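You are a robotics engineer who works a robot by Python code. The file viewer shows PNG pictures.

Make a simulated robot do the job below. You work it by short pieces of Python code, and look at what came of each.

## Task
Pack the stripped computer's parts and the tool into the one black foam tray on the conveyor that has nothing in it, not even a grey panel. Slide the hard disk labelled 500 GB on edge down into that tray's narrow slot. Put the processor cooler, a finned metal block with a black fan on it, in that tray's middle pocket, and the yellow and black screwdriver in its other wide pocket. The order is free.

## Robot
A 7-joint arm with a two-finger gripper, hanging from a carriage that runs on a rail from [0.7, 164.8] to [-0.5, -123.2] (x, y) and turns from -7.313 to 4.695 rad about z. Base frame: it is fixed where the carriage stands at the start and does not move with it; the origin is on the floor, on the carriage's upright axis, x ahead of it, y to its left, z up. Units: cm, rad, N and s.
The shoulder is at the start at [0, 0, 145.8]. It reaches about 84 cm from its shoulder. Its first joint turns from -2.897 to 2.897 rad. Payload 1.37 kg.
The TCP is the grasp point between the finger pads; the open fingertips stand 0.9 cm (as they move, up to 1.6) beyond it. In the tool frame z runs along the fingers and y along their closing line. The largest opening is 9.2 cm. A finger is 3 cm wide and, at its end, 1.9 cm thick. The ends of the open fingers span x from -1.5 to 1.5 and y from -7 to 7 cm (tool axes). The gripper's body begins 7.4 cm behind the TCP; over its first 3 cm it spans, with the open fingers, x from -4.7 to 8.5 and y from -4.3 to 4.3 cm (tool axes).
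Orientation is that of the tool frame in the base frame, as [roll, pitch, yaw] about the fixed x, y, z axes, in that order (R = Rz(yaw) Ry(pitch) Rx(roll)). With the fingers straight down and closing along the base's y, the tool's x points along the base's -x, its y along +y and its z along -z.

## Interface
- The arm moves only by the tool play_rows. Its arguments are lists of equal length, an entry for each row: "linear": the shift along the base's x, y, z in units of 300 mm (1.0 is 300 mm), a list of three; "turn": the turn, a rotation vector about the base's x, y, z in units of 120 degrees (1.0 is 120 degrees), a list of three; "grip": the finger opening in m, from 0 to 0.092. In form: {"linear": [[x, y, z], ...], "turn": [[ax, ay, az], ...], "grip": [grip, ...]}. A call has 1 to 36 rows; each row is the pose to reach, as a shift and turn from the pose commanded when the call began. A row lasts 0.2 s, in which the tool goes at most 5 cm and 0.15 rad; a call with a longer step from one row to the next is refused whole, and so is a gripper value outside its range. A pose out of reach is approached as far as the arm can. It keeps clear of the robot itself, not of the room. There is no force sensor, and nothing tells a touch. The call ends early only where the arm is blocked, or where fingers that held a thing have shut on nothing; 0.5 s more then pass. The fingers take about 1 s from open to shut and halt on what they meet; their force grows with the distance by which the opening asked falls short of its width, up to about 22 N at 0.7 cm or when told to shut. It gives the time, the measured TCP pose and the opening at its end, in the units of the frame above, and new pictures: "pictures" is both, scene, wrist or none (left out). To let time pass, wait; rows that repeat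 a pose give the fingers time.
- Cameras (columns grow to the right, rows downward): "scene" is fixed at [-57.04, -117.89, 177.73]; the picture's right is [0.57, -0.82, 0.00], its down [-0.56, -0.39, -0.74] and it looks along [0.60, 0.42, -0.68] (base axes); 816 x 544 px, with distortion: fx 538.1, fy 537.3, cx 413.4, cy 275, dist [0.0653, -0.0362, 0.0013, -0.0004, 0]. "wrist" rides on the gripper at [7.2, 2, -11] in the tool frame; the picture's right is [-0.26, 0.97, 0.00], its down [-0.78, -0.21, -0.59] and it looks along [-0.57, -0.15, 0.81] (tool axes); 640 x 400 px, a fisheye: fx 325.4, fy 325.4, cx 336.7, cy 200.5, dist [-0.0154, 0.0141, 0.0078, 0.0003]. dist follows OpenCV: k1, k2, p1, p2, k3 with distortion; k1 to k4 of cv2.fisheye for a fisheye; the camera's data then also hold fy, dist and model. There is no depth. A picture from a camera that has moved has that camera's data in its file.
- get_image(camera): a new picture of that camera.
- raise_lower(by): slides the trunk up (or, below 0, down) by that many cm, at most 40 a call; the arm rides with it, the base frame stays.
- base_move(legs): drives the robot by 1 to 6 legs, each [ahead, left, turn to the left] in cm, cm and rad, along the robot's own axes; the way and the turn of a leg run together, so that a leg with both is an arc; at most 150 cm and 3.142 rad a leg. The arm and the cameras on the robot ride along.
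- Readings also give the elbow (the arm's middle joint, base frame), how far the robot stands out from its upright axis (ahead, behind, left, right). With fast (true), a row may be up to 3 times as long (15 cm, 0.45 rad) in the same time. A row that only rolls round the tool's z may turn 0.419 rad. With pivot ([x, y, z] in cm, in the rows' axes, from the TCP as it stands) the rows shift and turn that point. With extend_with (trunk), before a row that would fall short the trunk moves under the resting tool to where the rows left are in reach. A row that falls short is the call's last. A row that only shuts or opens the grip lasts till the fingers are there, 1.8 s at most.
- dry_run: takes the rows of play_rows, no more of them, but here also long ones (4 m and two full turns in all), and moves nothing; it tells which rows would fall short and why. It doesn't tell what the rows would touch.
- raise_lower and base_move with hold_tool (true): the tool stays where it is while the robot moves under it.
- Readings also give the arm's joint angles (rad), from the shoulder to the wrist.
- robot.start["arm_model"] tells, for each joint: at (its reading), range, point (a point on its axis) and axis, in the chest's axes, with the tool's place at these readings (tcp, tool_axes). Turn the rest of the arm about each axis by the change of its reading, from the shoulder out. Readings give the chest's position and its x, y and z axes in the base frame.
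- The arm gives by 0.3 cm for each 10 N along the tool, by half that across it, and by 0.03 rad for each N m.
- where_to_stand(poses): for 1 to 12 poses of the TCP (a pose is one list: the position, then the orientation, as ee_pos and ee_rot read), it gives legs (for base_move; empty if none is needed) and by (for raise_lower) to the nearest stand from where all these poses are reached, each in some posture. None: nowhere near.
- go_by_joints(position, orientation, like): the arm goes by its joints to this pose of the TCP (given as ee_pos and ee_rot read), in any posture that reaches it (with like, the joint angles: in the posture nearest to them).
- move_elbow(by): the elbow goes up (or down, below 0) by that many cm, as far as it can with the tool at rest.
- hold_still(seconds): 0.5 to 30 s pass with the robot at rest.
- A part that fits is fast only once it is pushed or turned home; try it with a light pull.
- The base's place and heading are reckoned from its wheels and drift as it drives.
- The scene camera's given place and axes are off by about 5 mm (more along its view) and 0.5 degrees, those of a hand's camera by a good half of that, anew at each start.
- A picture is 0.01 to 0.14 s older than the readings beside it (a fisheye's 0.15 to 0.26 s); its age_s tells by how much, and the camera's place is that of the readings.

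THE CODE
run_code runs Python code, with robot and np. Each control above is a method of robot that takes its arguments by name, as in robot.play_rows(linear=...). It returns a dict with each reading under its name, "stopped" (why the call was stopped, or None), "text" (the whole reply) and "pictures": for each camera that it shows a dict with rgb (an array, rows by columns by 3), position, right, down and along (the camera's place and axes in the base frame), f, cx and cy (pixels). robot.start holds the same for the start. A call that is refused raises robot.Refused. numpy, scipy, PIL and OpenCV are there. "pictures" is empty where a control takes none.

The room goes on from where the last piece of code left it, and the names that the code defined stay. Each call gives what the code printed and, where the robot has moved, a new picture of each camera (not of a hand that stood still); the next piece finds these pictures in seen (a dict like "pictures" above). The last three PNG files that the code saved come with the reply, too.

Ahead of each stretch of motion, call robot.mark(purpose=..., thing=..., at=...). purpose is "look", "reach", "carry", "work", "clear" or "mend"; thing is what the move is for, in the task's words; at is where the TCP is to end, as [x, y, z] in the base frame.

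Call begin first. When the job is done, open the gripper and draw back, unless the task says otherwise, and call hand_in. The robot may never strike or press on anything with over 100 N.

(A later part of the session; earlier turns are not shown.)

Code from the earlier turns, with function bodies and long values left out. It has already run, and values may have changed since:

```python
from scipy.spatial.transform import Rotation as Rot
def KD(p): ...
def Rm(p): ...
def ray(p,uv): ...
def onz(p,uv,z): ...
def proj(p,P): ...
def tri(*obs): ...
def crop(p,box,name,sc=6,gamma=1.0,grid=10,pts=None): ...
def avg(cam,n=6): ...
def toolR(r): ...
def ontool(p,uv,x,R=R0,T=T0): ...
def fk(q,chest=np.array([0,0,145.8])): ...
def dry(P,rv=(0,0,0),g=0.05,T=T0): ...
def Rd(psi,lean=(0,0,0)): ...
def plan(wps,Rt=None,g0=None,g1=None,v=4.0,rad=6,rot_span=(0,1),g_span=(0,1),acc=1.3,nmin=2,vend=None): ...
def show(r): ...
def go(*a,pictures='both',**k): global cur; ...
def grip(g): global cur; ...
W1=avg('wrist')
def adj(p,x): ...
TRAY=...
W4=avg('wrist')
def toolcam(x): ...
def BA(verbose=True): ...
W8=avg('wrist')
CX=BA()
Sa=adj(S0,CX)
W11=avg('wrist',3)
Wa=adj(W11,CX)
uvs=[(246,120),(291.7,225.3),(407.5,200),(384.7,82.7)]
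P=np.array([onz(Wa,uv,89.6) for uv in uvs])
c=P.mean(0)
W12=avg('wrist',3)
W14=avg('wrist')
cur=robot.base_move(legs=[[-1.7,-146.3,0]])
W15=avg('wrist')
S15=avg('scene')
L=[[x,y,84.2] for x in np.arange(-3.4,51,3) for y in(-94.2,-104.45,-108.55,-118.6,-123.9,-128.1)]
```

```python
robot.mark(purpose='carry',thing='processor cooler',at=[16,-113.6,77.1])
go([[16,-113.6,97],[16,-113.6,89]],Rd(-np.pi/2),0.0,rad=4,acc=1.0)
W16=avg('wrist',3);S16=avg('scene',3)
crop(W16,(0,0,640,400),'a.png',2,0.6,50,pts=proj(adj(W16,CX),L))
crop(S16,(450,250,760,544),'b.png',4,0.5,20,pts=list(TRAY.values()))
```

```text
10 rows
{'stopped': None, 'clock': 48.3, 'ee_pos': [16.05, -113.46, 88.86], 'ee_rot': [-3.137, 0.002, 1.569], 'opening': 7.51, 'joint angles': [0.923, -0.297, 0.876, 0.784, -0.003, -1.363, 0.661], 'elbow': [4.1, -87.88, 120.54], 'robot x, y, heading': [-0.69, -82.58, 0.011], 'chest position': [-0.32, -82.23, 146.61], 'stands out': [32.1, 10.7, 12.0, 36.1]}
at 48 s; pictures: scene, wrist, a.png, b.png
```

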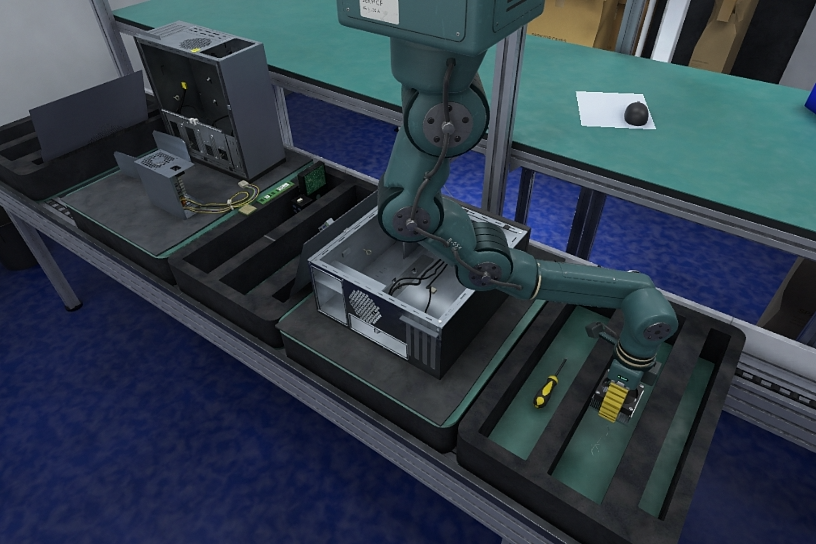

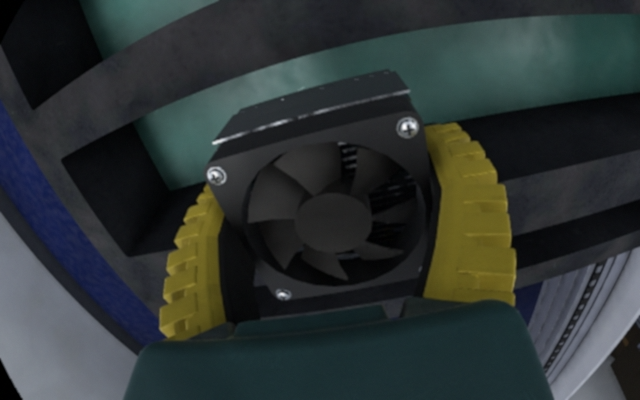

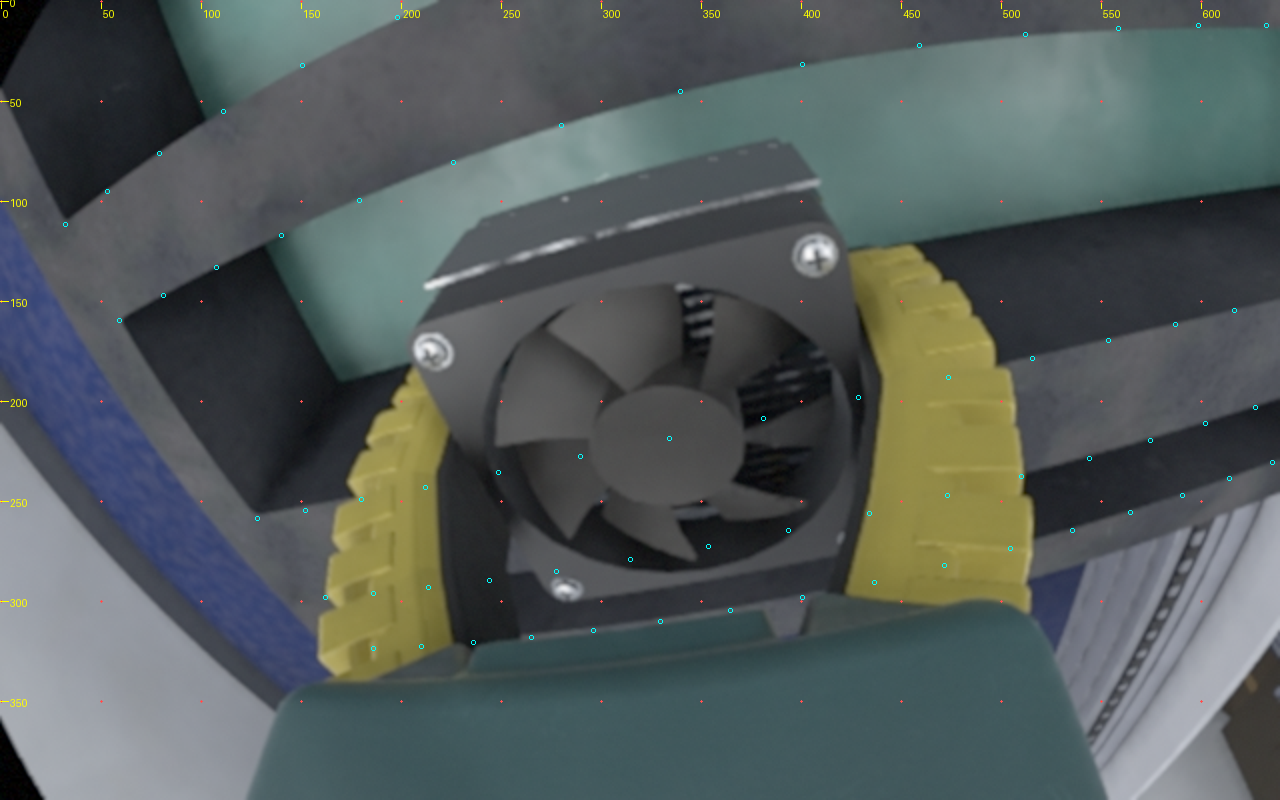

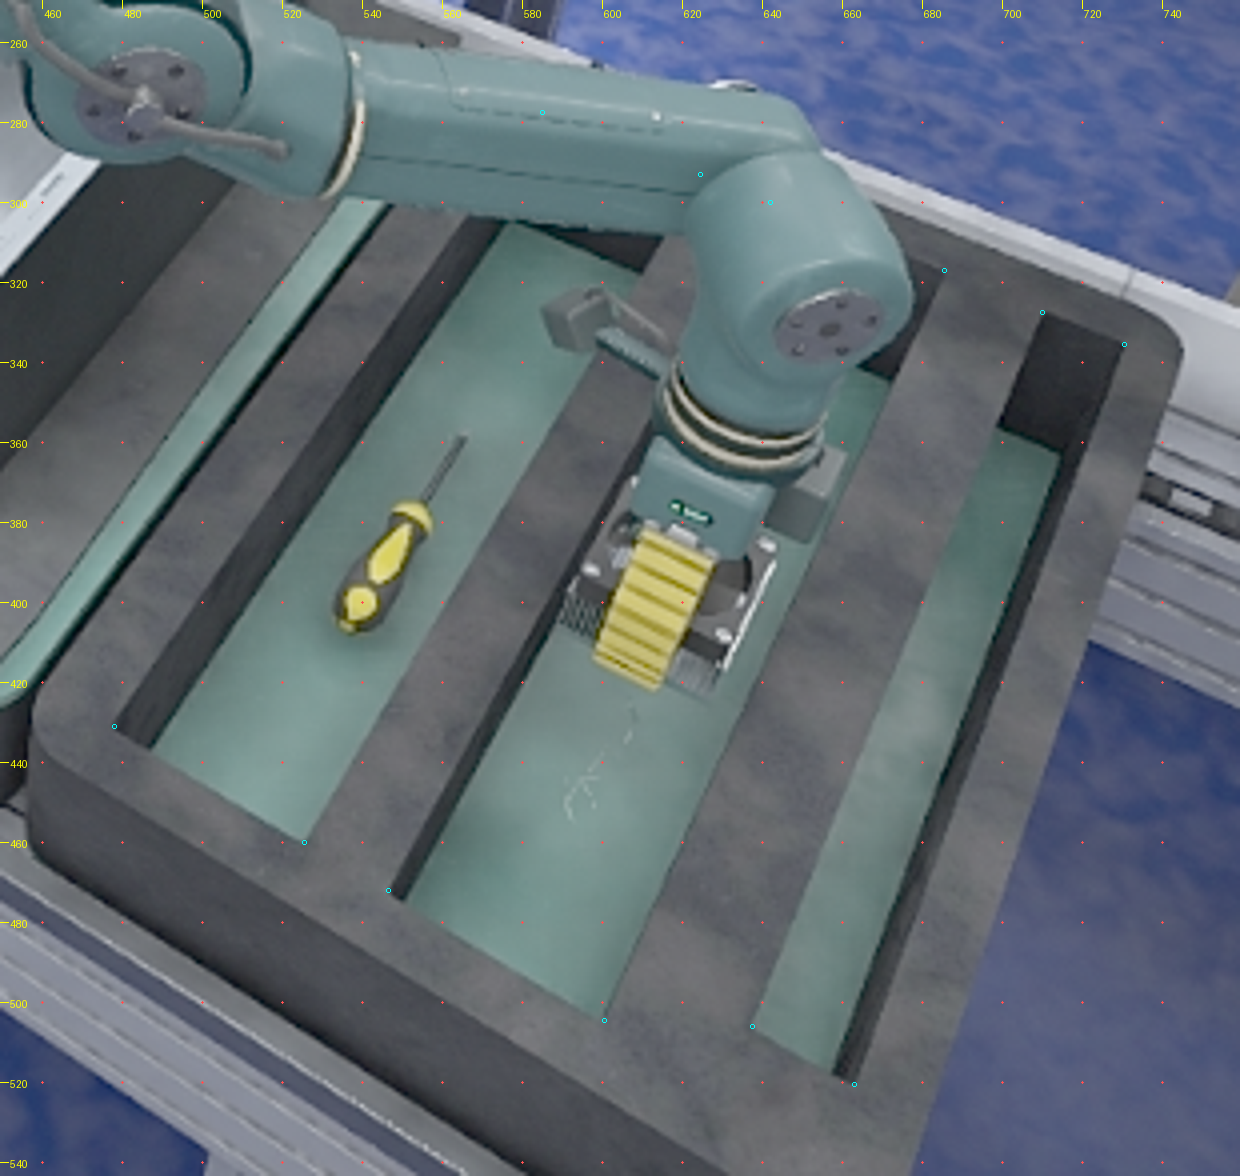

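```python
Wa=adj(W16,CX)
top=onz(Wa,(129,256),84.1);zs=np.arange(70,78,.05);e=[np.linalg.norm(proj(Wa,[top[0],top[1],z])[0]-(170,190.5)) for z in zs];print(top,zs[np.argmin(e)],min(e))
robot.mark(purpose='carry',thing='processor cooler',at=[16,-113.55,77.0])
go([[16,-113.55,77.0]],None,0.0,v=3,acc=1.0,vend=0.5)
W17=avg('wrist',3);S17=avg('scene',3)
crop(W17,(0,0,640,400),'a.png',2,0.6,50,pts=proj(adj(W17,CX),L+[[x,y,74.15] for x,y,z in L if y==-118.6]))
crop(S17,(540,330,680,470),'b.png',6,0.5,20)
```

```text
[  -3.19504125 -118.38448511   84.1       ] 74.44999999999975 0.5514717175006026
9 rows
{'stopped': None, 'clock': 50.4, 'ee_pos': [16.05, -113.67, 77.17], 'ee_rot': [-3.139, 0.004, 1.569], 'opening': 7.51, 'joint angles': [0.925, 0.164, 0.365, 0.403, -0.005, -0.932, 0.661], 'elbow': [7.95, -93.06, 119.49], 'robot x, y, heading': [-0.69, -82.58, 0.011], 'chest position': [-0.32, -82.24, 146.61], 'stands out': [32.1, 9.4, 9.4, 36.2]}
at 50 s; pictures: scene, wrist, a.png, b.png
```

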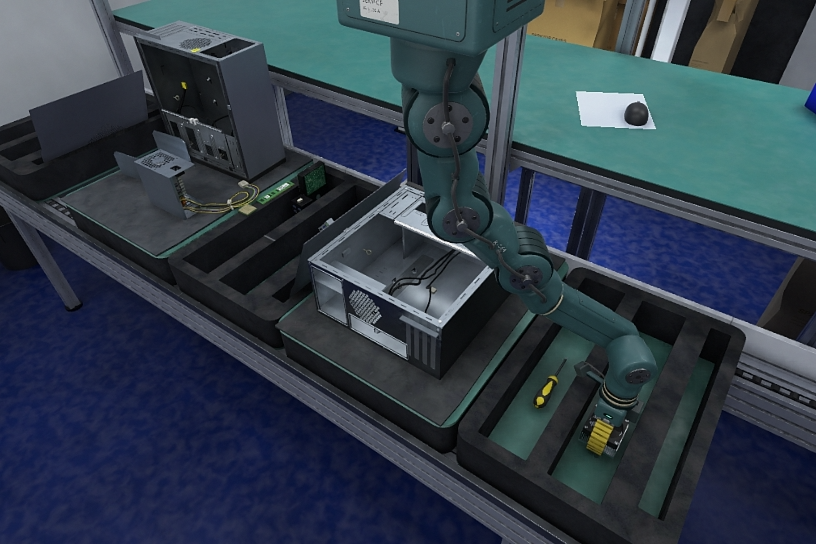

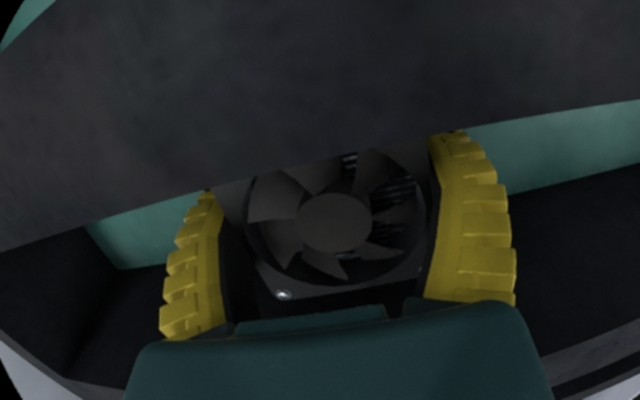

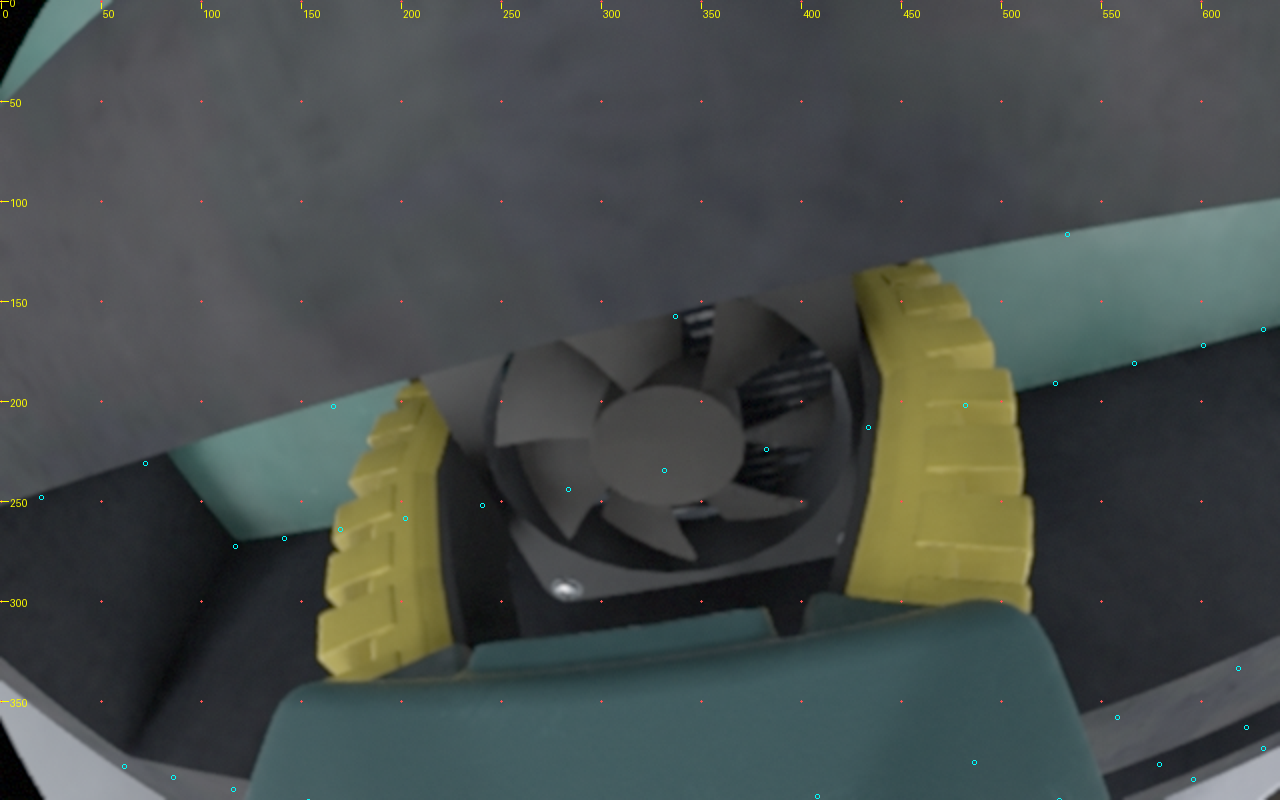

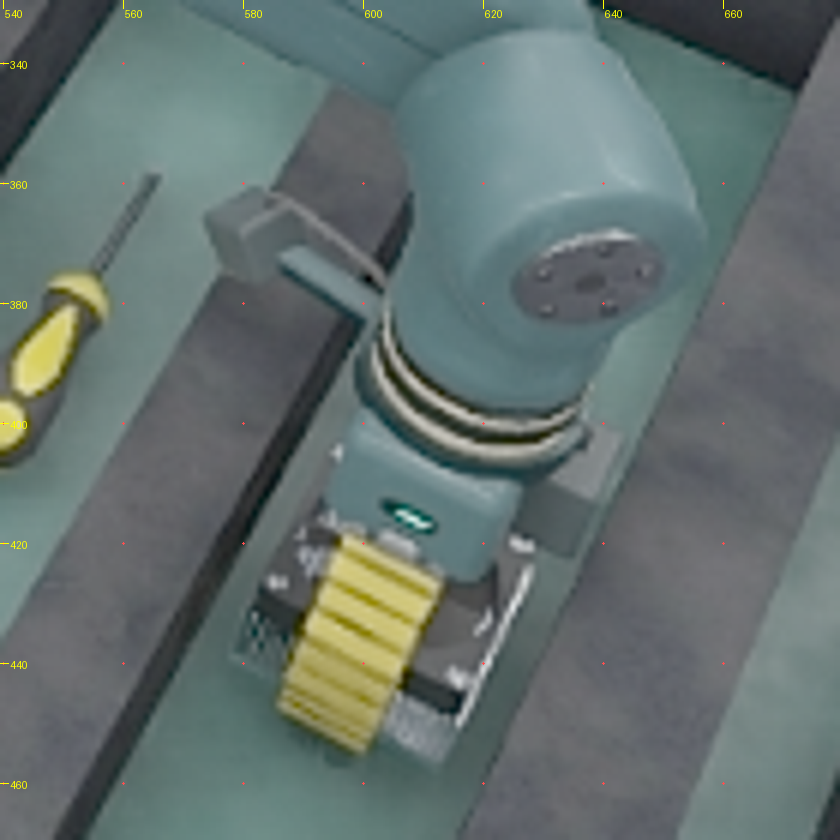

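```python
robot.mark(purpose='clear',thing='processor cooler',at=[33,-97,110])
grip(0.092)
go([[16.05,-113.65,98],[33,-97,110]],Rd(-1.25),0.092,0.062,g_span=(0.4,1),rot_span=(0.4,1),rad=9,acc=1.0)
W18=avg('wrist',3);S18=avg('scene',3)
crop(W18,(0,0,640,400),'a.png',2,0.6,50)
crop(S18,(220,130,360,250),'b.png',8,0.6)
Wa=adj(W4,CX);print('tower',[onz(Wa,uv,84.7).round(1) for uv in[(577,105),(568,198)]])
Wa=adj(W1,CX);print('tower',[onz(Wa,uv,84.7).round(1) for uv in[(591,240),(568,315)]])
for x in (2,3,4,5):print(x,proj(Sa,[x,-34,137.1]))
print('mb',tri((adj(W4,CX),(244,168)),(adj(W8,CX),(48,287))),tri((adj(W4,CX),(312,298)),(adj(W8,CX),(112,349))))
```

```text
{'stopped': None, 'clock': 50.9, 'ee_pos': [16.06, -113.67, 77.18], 'ee_rot': [-3.139, 0.004, 1.569], 'opening': 9.22, 'joint angles': [0.925, 0.166, 0.365, 0.403, -0.005, -0.932, 0.661], 'elbow': [7.89, -92.93, 119.7], 'robot x, y, heading': [-0.69, -82.58, 0.011], 'chest position': [-0.32, -82.23, 146.61], 'stands out': [32.1, 9.4, 9.4, 36.2]}
16 rows
{'stopped': None, 'clock': 54.5, 'ee_pos': [32.91, -97.04, 109.87], 'ee_rot': [-3.141, -0.003, 1.889], 'opening': 6.38, 'joint angles': [0.26, -0.433, 1.286, 1.091, 0.002, -1.948, 1.005], 'elbow': [6.84, -84.29, 124.84], 'robot x, y, heading': [-0.69, -82.58, 0.011], 'chest position': [-0.31, -82.24, 146.61], 'stands out': [39.1, 14.2, 9.4, 20.0]}
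tower [array([31.7,  7.8, 84.7]), array([48.3,  8.6, 84.7])]
tower [array([33. ,  8.7, 84.7]), array([49.9,  9.4, 84.7])]
2 [[223.15196169  82.18935068]]
3 [[227.4972032   80.32866318]]
4 [[231.78732043  78.48995387]]
5 [[236.02341694  76.67278438]]
mb (array([ 27.5 , -36.05,  91.4 ]), [0.06, 0.06]) (array([ 50.03, -35.39,  92.02]), [0.03, 0.03])
at 55 s; pictures: scene, wrist, a.png, b.png
```

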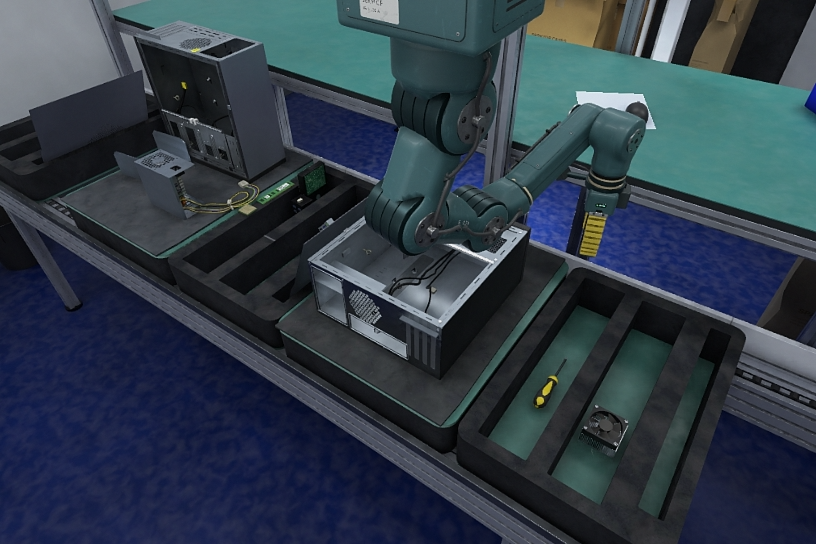

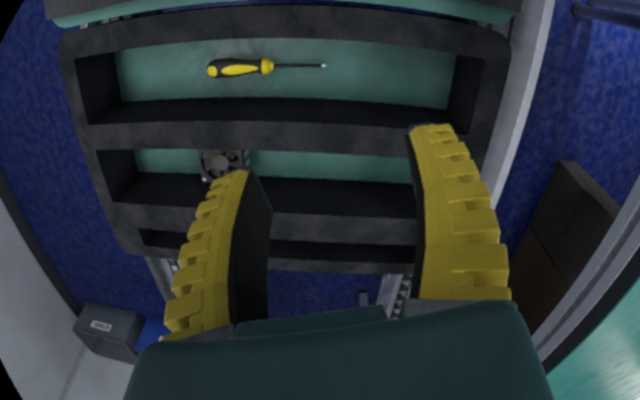

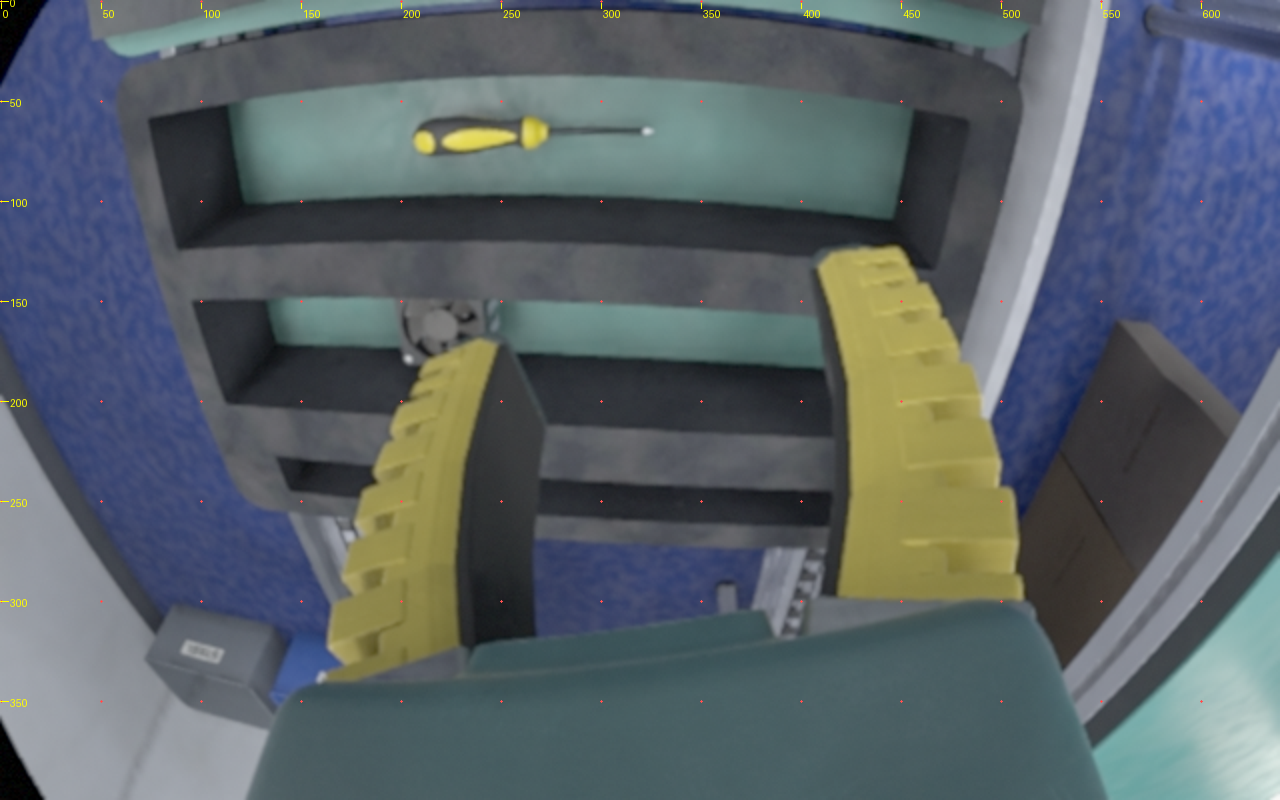

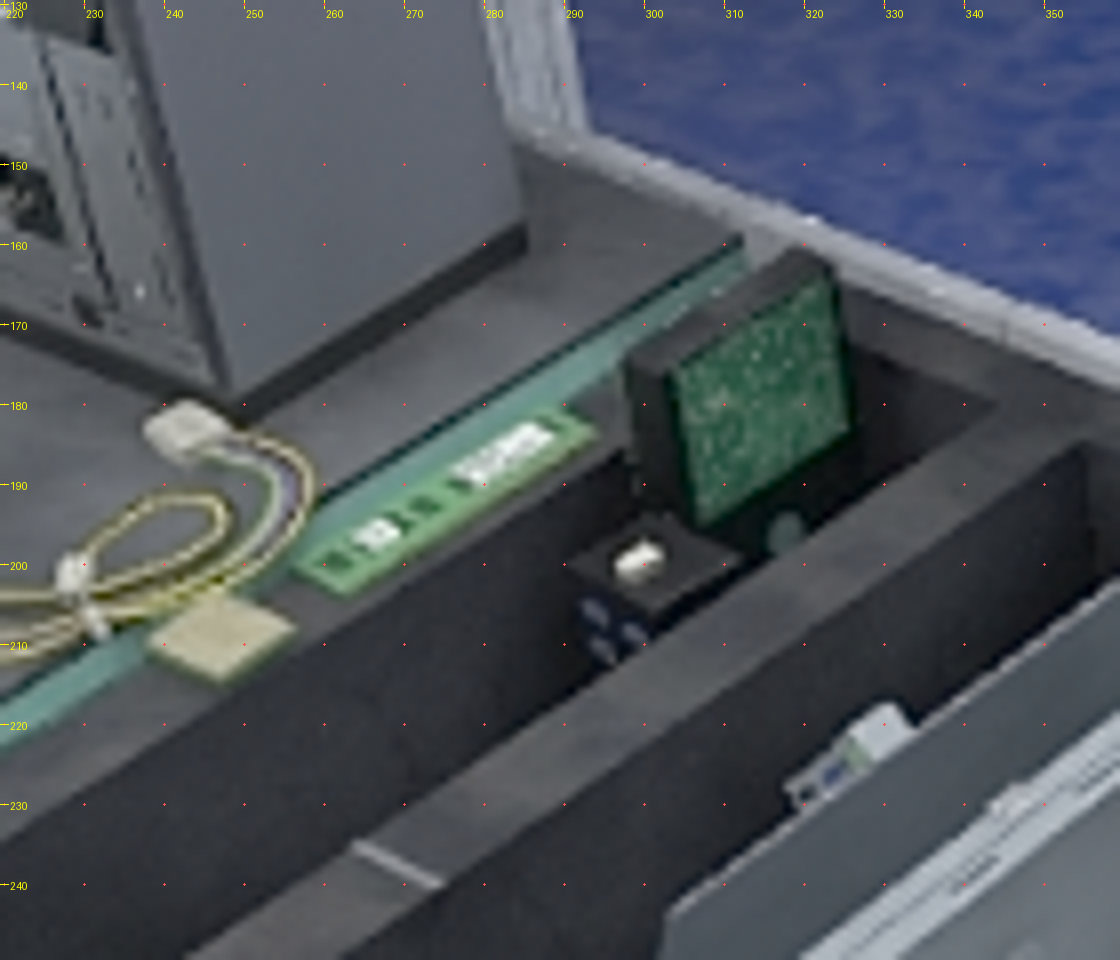

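```python
robot.mark(purpose='reach',thing='hard disk labelled 500 GB',at=[45,-6,86.3])
cur=robot.base_move(legs=[[1.1,79,0]]);show(cur)
W19=avg('wrist',3)
go([[43.5,-5.5,95]],Rd(-0.95),0.062)
W20=avg('wrist',10);S20=avg('scene',3)
crop(W20,(0,0,640,400),'a.png',2,0.6,50)
crop(W19,(0,0,640,400),'b.png',2,0.6,50)
```

```text
{'stopped': None, 'clock': 58.8, 'ee_pos': [33.26, -18.12, 109.86], 'ee_rot': [-3.14, -0.004, 1.887], 'opening': 6.38, 'joint angles': [0.26, -0.433, 1.286, 1.089, 0.002, -1.946, 1.004], 'elbow': [7.16, -5.45, 124.9], 'robot x, y, heading': [0.01, -3.4, 0.014], 'chest position': [-0.06, -3.53, 146.61], 'stands out': [39.1, 14.2, 9.4, 20.0]}
9 rows
{'stopped': None, 'clock': 61.1, 'ee_pos': [43.33, -5.53, 95.02], 'ee_rot': [-3.14, -0.002, 2.186], 'opening': 6.38, 'joint angles': [-0.082, 0.021, 0.82, 0.648, 0.0, -1.491, 1.045], 'elbow': [14.16, -2.13, 123.06], 'robot x, y, heading': [0.01, -3.37, 0.014], 'chest position': [-0.07, -3.5, 146.61], 'stands out': [48.3, 9.4, 9.4, 13.0]}
at 61 s; pictures: scene, wrist, a.png, b.png
```

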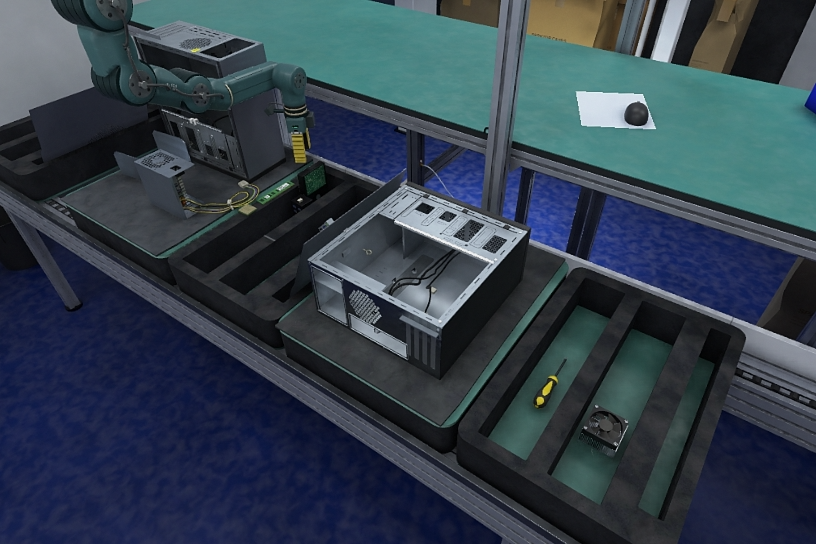

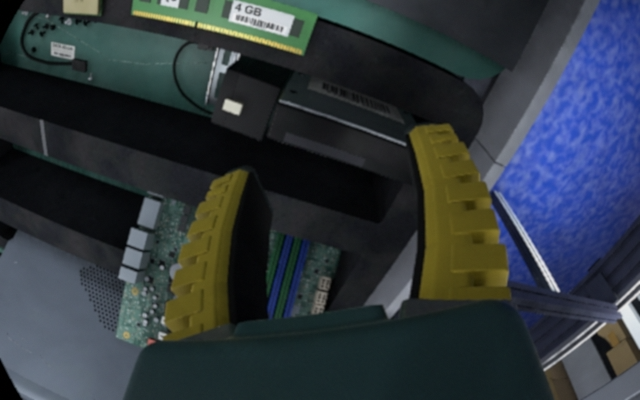

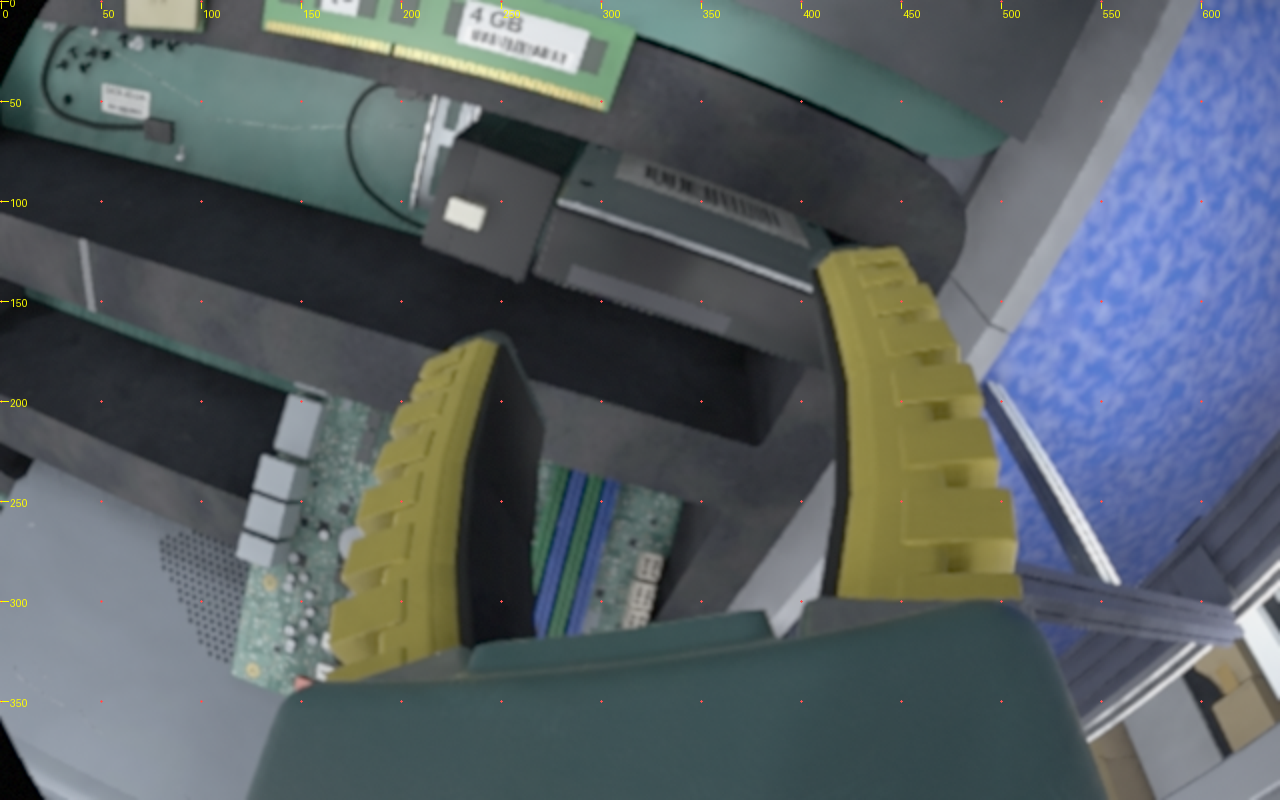

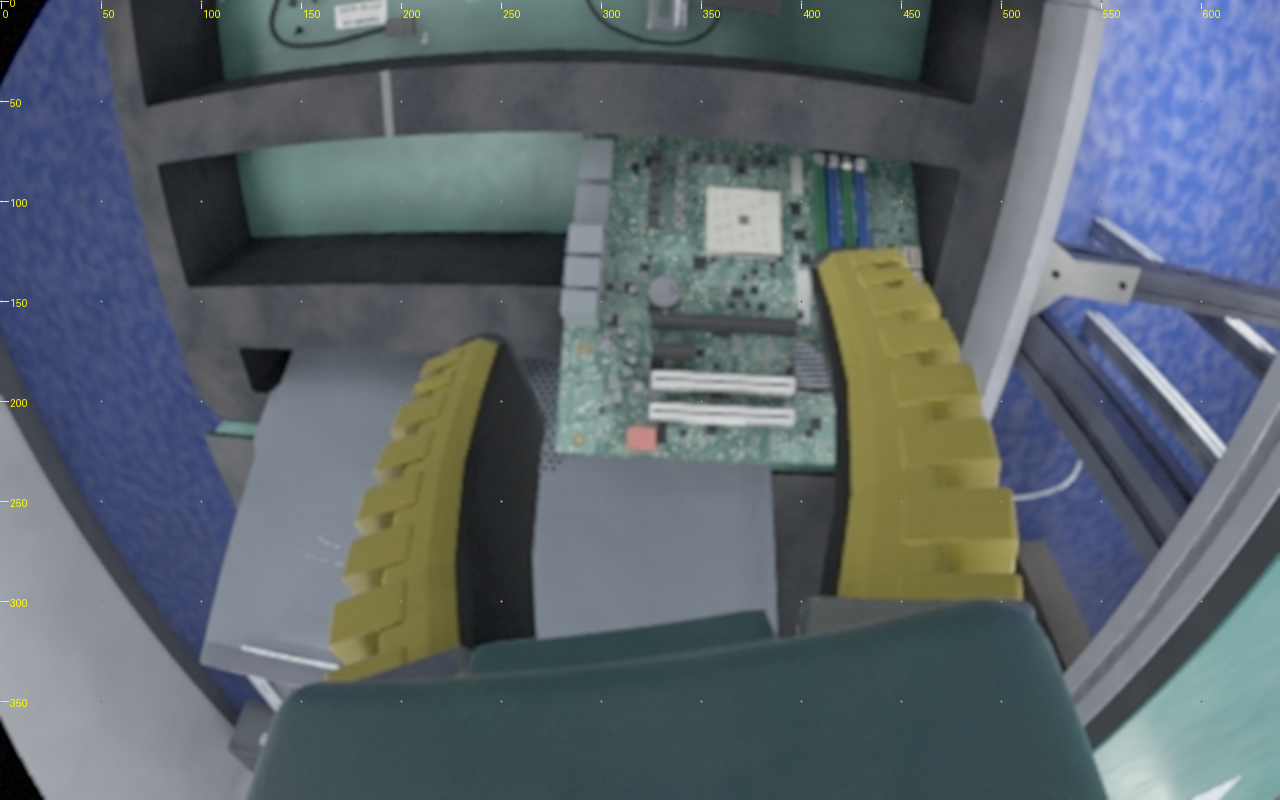

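```python
crop(W20,(240,50,440,200),'a.png',6,0.45,10)
crop(S20,(285,150,340,210),'b.png',16,0.45,5)
```

```text
at 61 s; pictures: a.png, b.png
```

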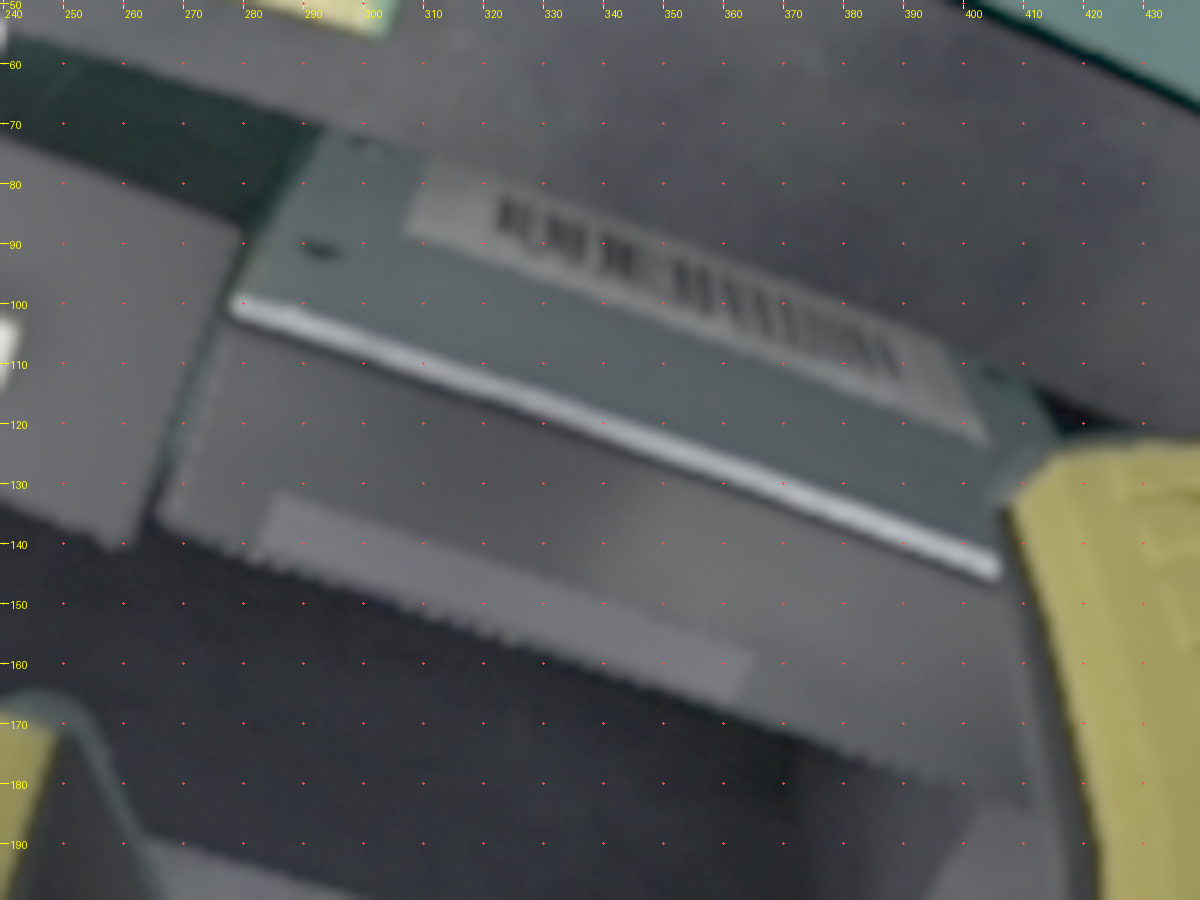

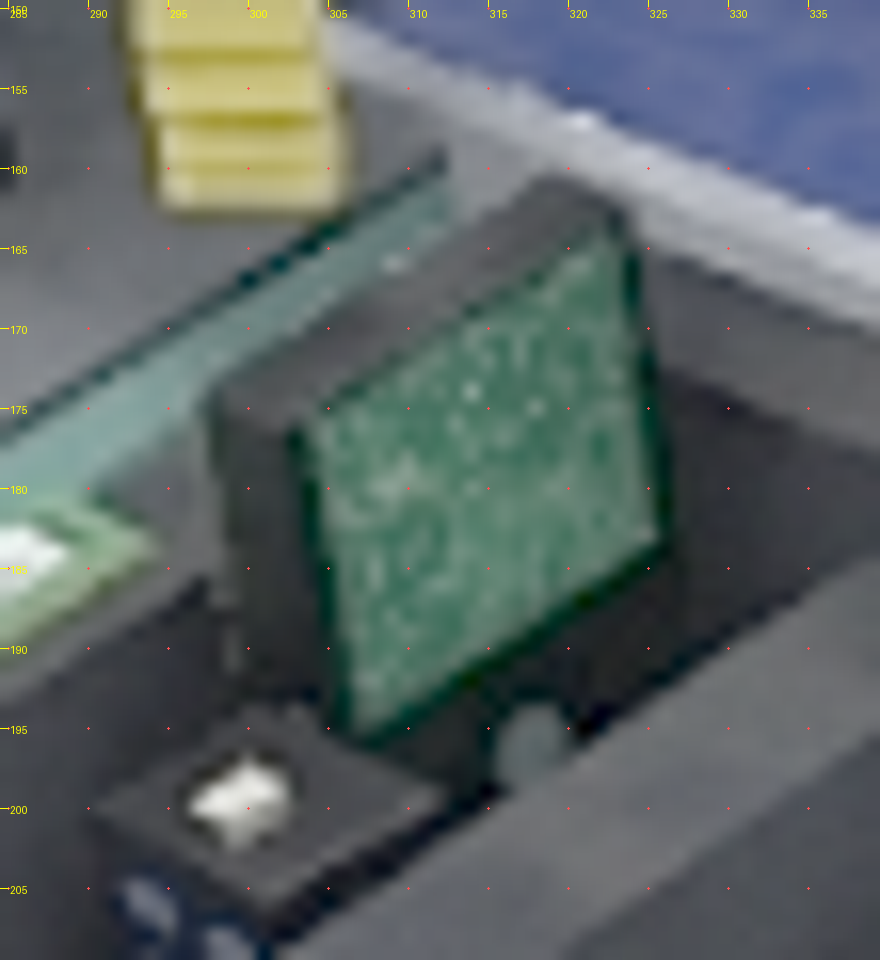

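```python
Wa=adj(W20,CX);Wb=adj(W4,CX)
print(tri((Wa,(265.3,136.5)),(Sa,(302.5,176.2)),(Wb,(495,188))),tri((Wa,(265.3,136.5)),(Sa,(302.5,176.2))))
print(tri((Wa,(278,98)),(Sa,(297,173.3)),(Wb,(513,184))))
print('ram',tri((Wa,(303.5,56)),(Sa,(294.5,183.5)),(Wb,(511,168.5))),onz(Wa,(303.5,56),84.25),onz(Wa,(131,15),84.25))
for z in (88.2,88.7):print([onz(Wa,uv,z).round(2) for uv in [(265.3,136.5),(362,167),(278,98),(406,142.3)]])
print('wall',[onz(Wa,uv,84.15).round(2) for uv in [(250,57),(293,70),(425,119)]],'far',onz(Wa,(381,222),84.15))
print('box',tri((Wa,(261,141.5)),(Sa,(312.5,199))),tri((Wa,(210,121)),(Sa,(301,206))))
```

```text
(array([39.67, -7.53, 88.6 ]), [0.2, 0.24, 0.07]) (array([39.69, -7.5 , 88.65]), [0.22, 0.22])
(array([39.78, -4.92, 88.62]), [0.22, 0.39, 0.17])
ram (array([40.15, -3.  , 84.24]), [0.12, 0.02, 0.1]) [40.06998902 -2.90374775 84.25      ] [26.68883597 -2.96530508 84.25      ]
[array([39.49, -7.58, 88.2 ]), array([45.87, -7.58, 88.2 ]), array([39.57, -4.94, 88.2 ]), array([47.75, -4.96, 88.2 ])]
[array([39.52, -7.33, 88.7 ]), array([45.72, -7.32, 88.7 ]), array([39.6 , -4.76, 88.7 ]), array([47.56, -4.78, 88.7 ])]
wall [array([36.56, -4.07, 84.15]), array([39.7 , -4.1 , 84.15]), array([49.82, -4.14, 84.15])] far [ 50.74415406 -14.16354958  84.15      ]
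box (array([ 38.92, -11.24,  82.23]), [0.13, 0.13]) (array([ 34.26, -10.8 ,  82.14]), [0.14, 0.14])
at 61 s; pictures: none, as the robot has not moved
```

```python
def rows_from(X,Rs,G):
    T=np.array(cur['ee_pos']);R=toolR(cur)
    return dict(linear=((np.array(X)-T)/30).tolist(),turn=[(Rot.from_matrix(r@R.T).as_rotvec()/(2*np.pi/3)).tolist() for r in Rs],grip=[float(g) for g in G])
T=np.array(cur['ee_pos']);G=np.array([44.63,-6.1,86.25])
fr=np.array([.08,.21,.36,.51,.66,.80,.92,.98,1,1]);fz=np.array([.04,.12,.23,.35,.48,.61,.74,.86,.95,1])
X=np.c_[T[:2]+np.outer(fr,G[:2]-T[:2]),T[2]+fz*(G[2]-T[2])]
p0=cur['ee_rot'][2]-np.pi
rows=rows_from(X,[Rd(p0*(1-f)) for f in fr],[0.062]*10)
d=robot.dry_run(**rows)['text'];print(d)
if 'every row' in d:
    robot.mark(purpose='reach',thing='hard disk labelled 500 GB',at=list(G))
    cur=robot.play_rows(**rows,pictures='both');show(cur)
    W21=avg('wrist',4)
    crop(W21,(130,20,540,340),'a.png',3,0.55,20,pts=proj(adj(W21,CX),[[x,y,88.6] for x in(39.55,49.7) for y in(-7.38,-4.8)]))
```

```text
every row is in reach
{'stopped': None, 'clock': 63.4, 'ee_pos': [44.77, -6.01, 86.28], 'ee_rot': [3.141, 0.006, -3.141], 'opening': 6.38, 'joint angles': [-0.068, 0.368, 0.407, 0.387, 0.0, -1.159, 0.075], 'elbow': [18.92, -1.95, 123.12], 'robot x, y, heading': [0.01, -3.37, 0.014], 'chest position': [-0.06, -3.49, 146.61], 'stands out': [49.4, 9.4, 9.4, 13.0]}
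at 63 s; pictures: scene, wrist, a.png
```

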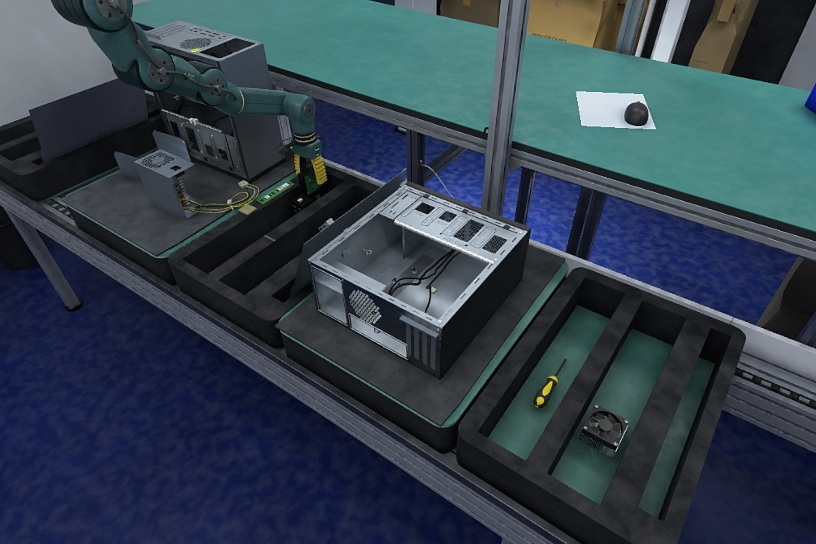

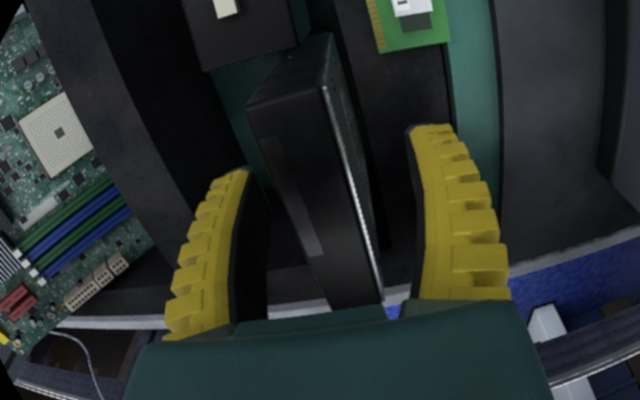

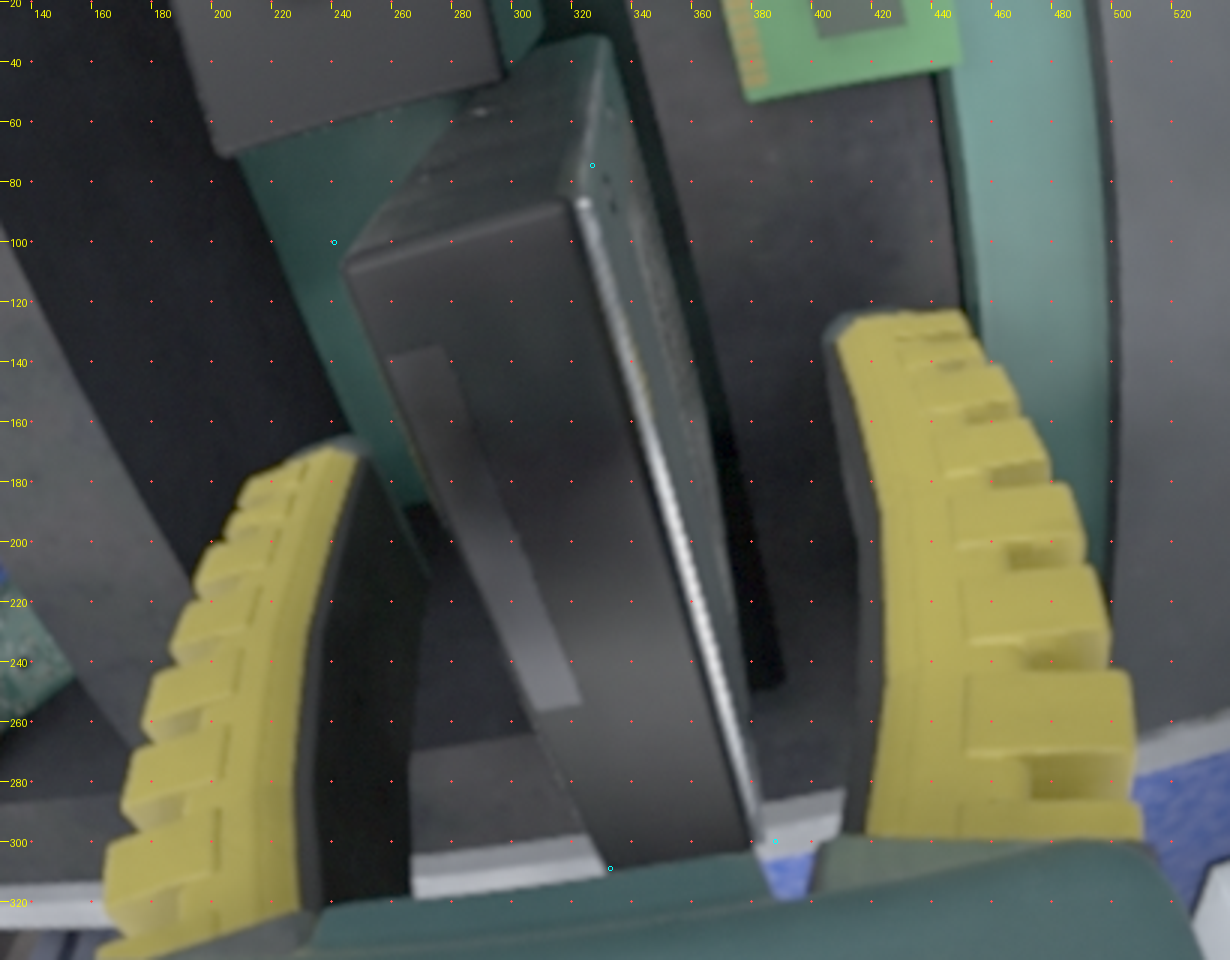

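```python
grip(0.0)
W22=avg('wrist',4)
crop(W22,(130,20,540,340),'a.png',3,0.55,20)
rows,X=plan([[44.77,-6.05,106],[21,-39,119.5]],Rd(0.75),0.0,rad=8,rot_span=(0.25,1),acc=0.8)
print(robot.dry_run(**rows)['text'],X.round(1))
```

```text
{'stopped': None, 'clock': 64.4, 'ee_pos': [44.76, -6.0, 86.48], 'ee_rot': [-3.14, 0.005, -3.141], 'opening': 1.85, 'joint angles': [-0.068, 0.361, 0.415, 0.393, -0.002, -1.164, 0.075], 'elbow': [18.83, -1.71, 123.3], 'robot x, y, heading': [0.01, -3.38, 0.014], 'chest position': [-0.07, -3.51, 146.62], 'stands out': [49.4, 9.4, 9.4, 13.0]}
every row is in reach [[ 44.8  -6.   87. ]
 [ 44.8  -6.   88.4]
 [ 44.8  -6.   90.5]
 [ 44.8  -6.   93.5]
 [ 44.8  -6.   97.2]
 [ 44.6  -6.3 101.1]
 [ 43.6  -7.7 104.7]
 [ 41.9 -10.1 107.3]
 [ 39.7 -13.  108.9]
 [ 37.5 -16.1 110.1]
 [ 35.3 -19.1 111.4]
 [ 33.1 -22.2 112.6]
 [ 30.9 -25.2 113.9]
 [ 28.7 -28.3 115.1]
 [ 26.5 -31.4 116.4]
 [ 24.5 -34.1 117.5]
 [ 23.  -36.2 118.4]
 [ 21.9 -37.8 119. ]
 [ 21.2 -38.7 119.4]
 [ 21.  -39.  119.5]]
at 64 s; pictures: scene, wrist, a.png
```

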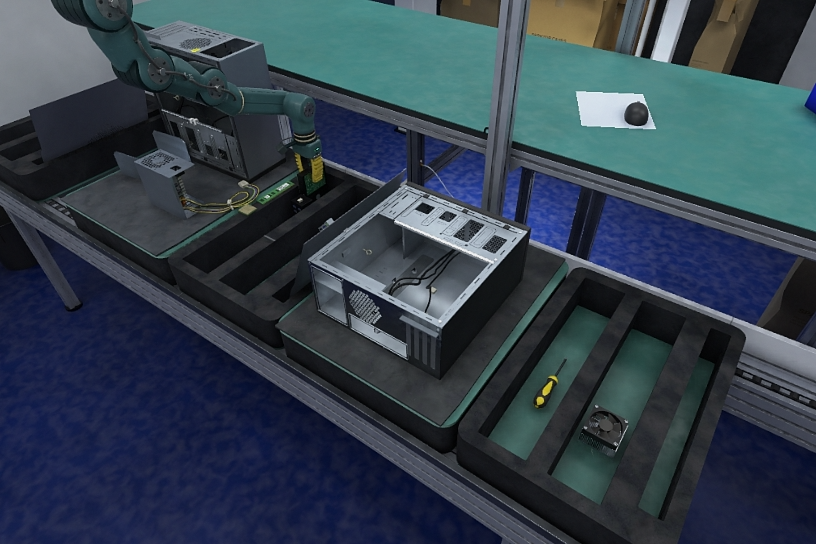

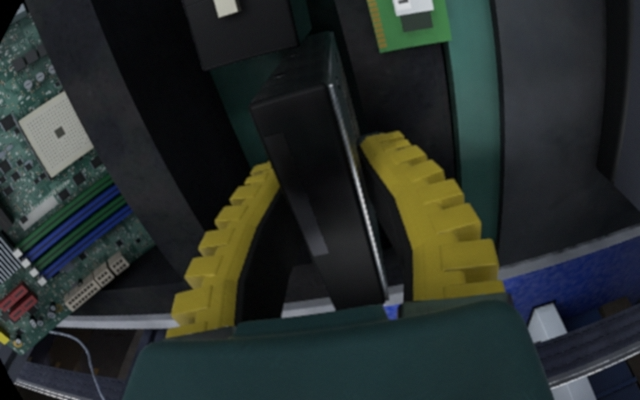

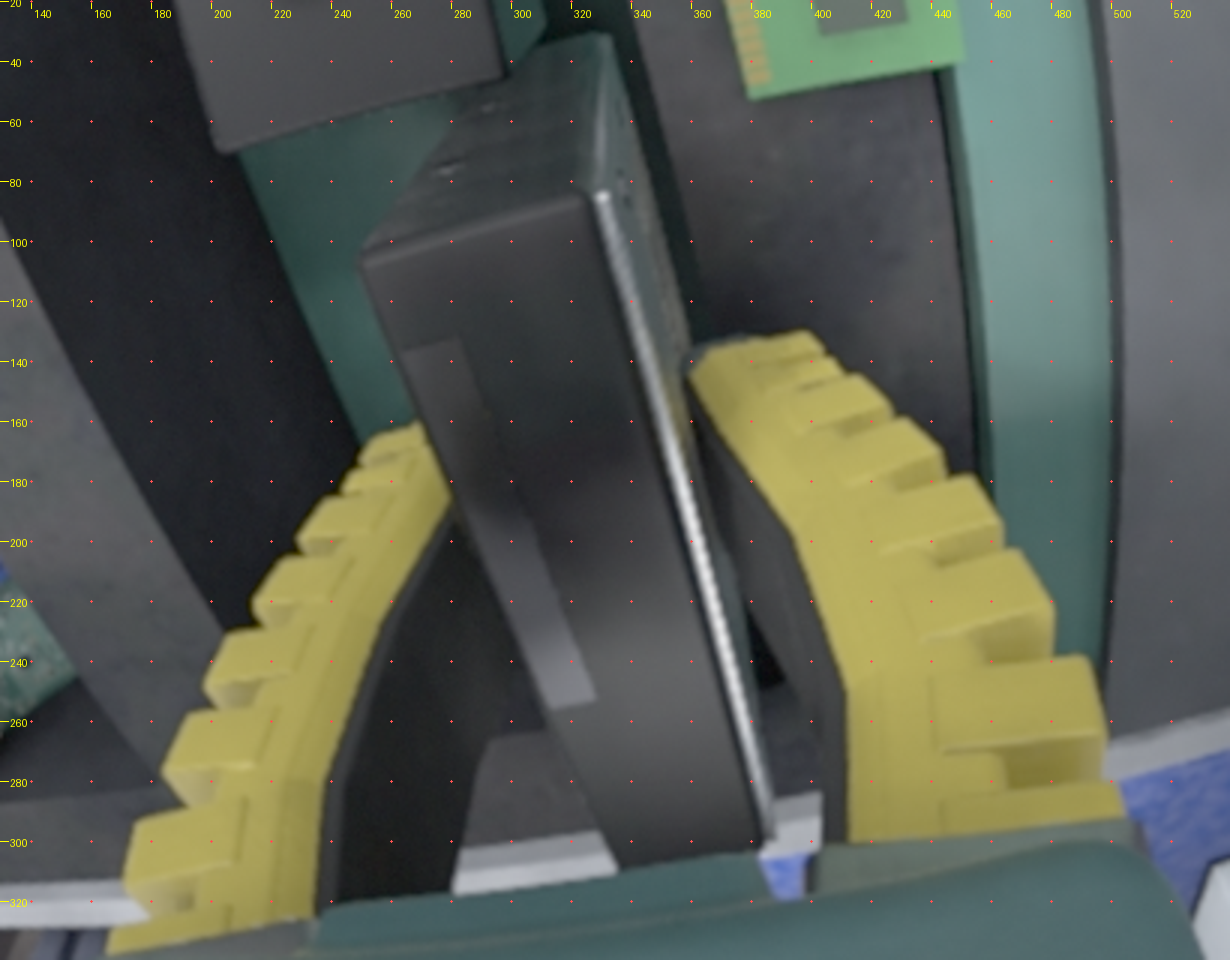

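```python
robot.mark(purpose='carry',thing='hard disk labelled 500 GB',at=[21,-126,86.4])
go([[44.77,-6.05,106],[21,-39,119.8]],Rd(0.75),0.0,rad=8,rot_span=(0.25,1),acc=0.8)
W23=avg('wrist',4);S23=avg('scene',4)
crop(W23,(130,20,540,340),'a.png',3,0.55,20)
T=np.array(cur['ee_pos']);R=toolR(cur)
DC=np.array([[x,y,z] for x in(-5.08,5.08) for y in(-1.3,1.3) for z in(-2.1,12.3)])
crop(S23,(250,70,400,230),'b.png',6,0.55,20,pts=proj(Sa,T+DC@R.T))
```

```text
20 rows
{'stopped': None, 'clock': 68.8, 'ee_pos': [21.04, -38.95, 119.47], 'ee_rot': [3.137, -0.006, -2.388], 'opening': 1.46, 'joint angles': [0.897, -0.168, 1.58, 0.609, -0.007, -2.026, -1.646], 'elbow': [8.24, -13.91, 132.1], 'robot x, y, heading': [0.01, -3.37, 0.014], 'chest position': [-0.07, -3.48, 146.61], 'stands out': [32.1, 9.4, 9.5, 41.2]}
at 69 s; pictures: scene, wrist, a.png, b.png
```

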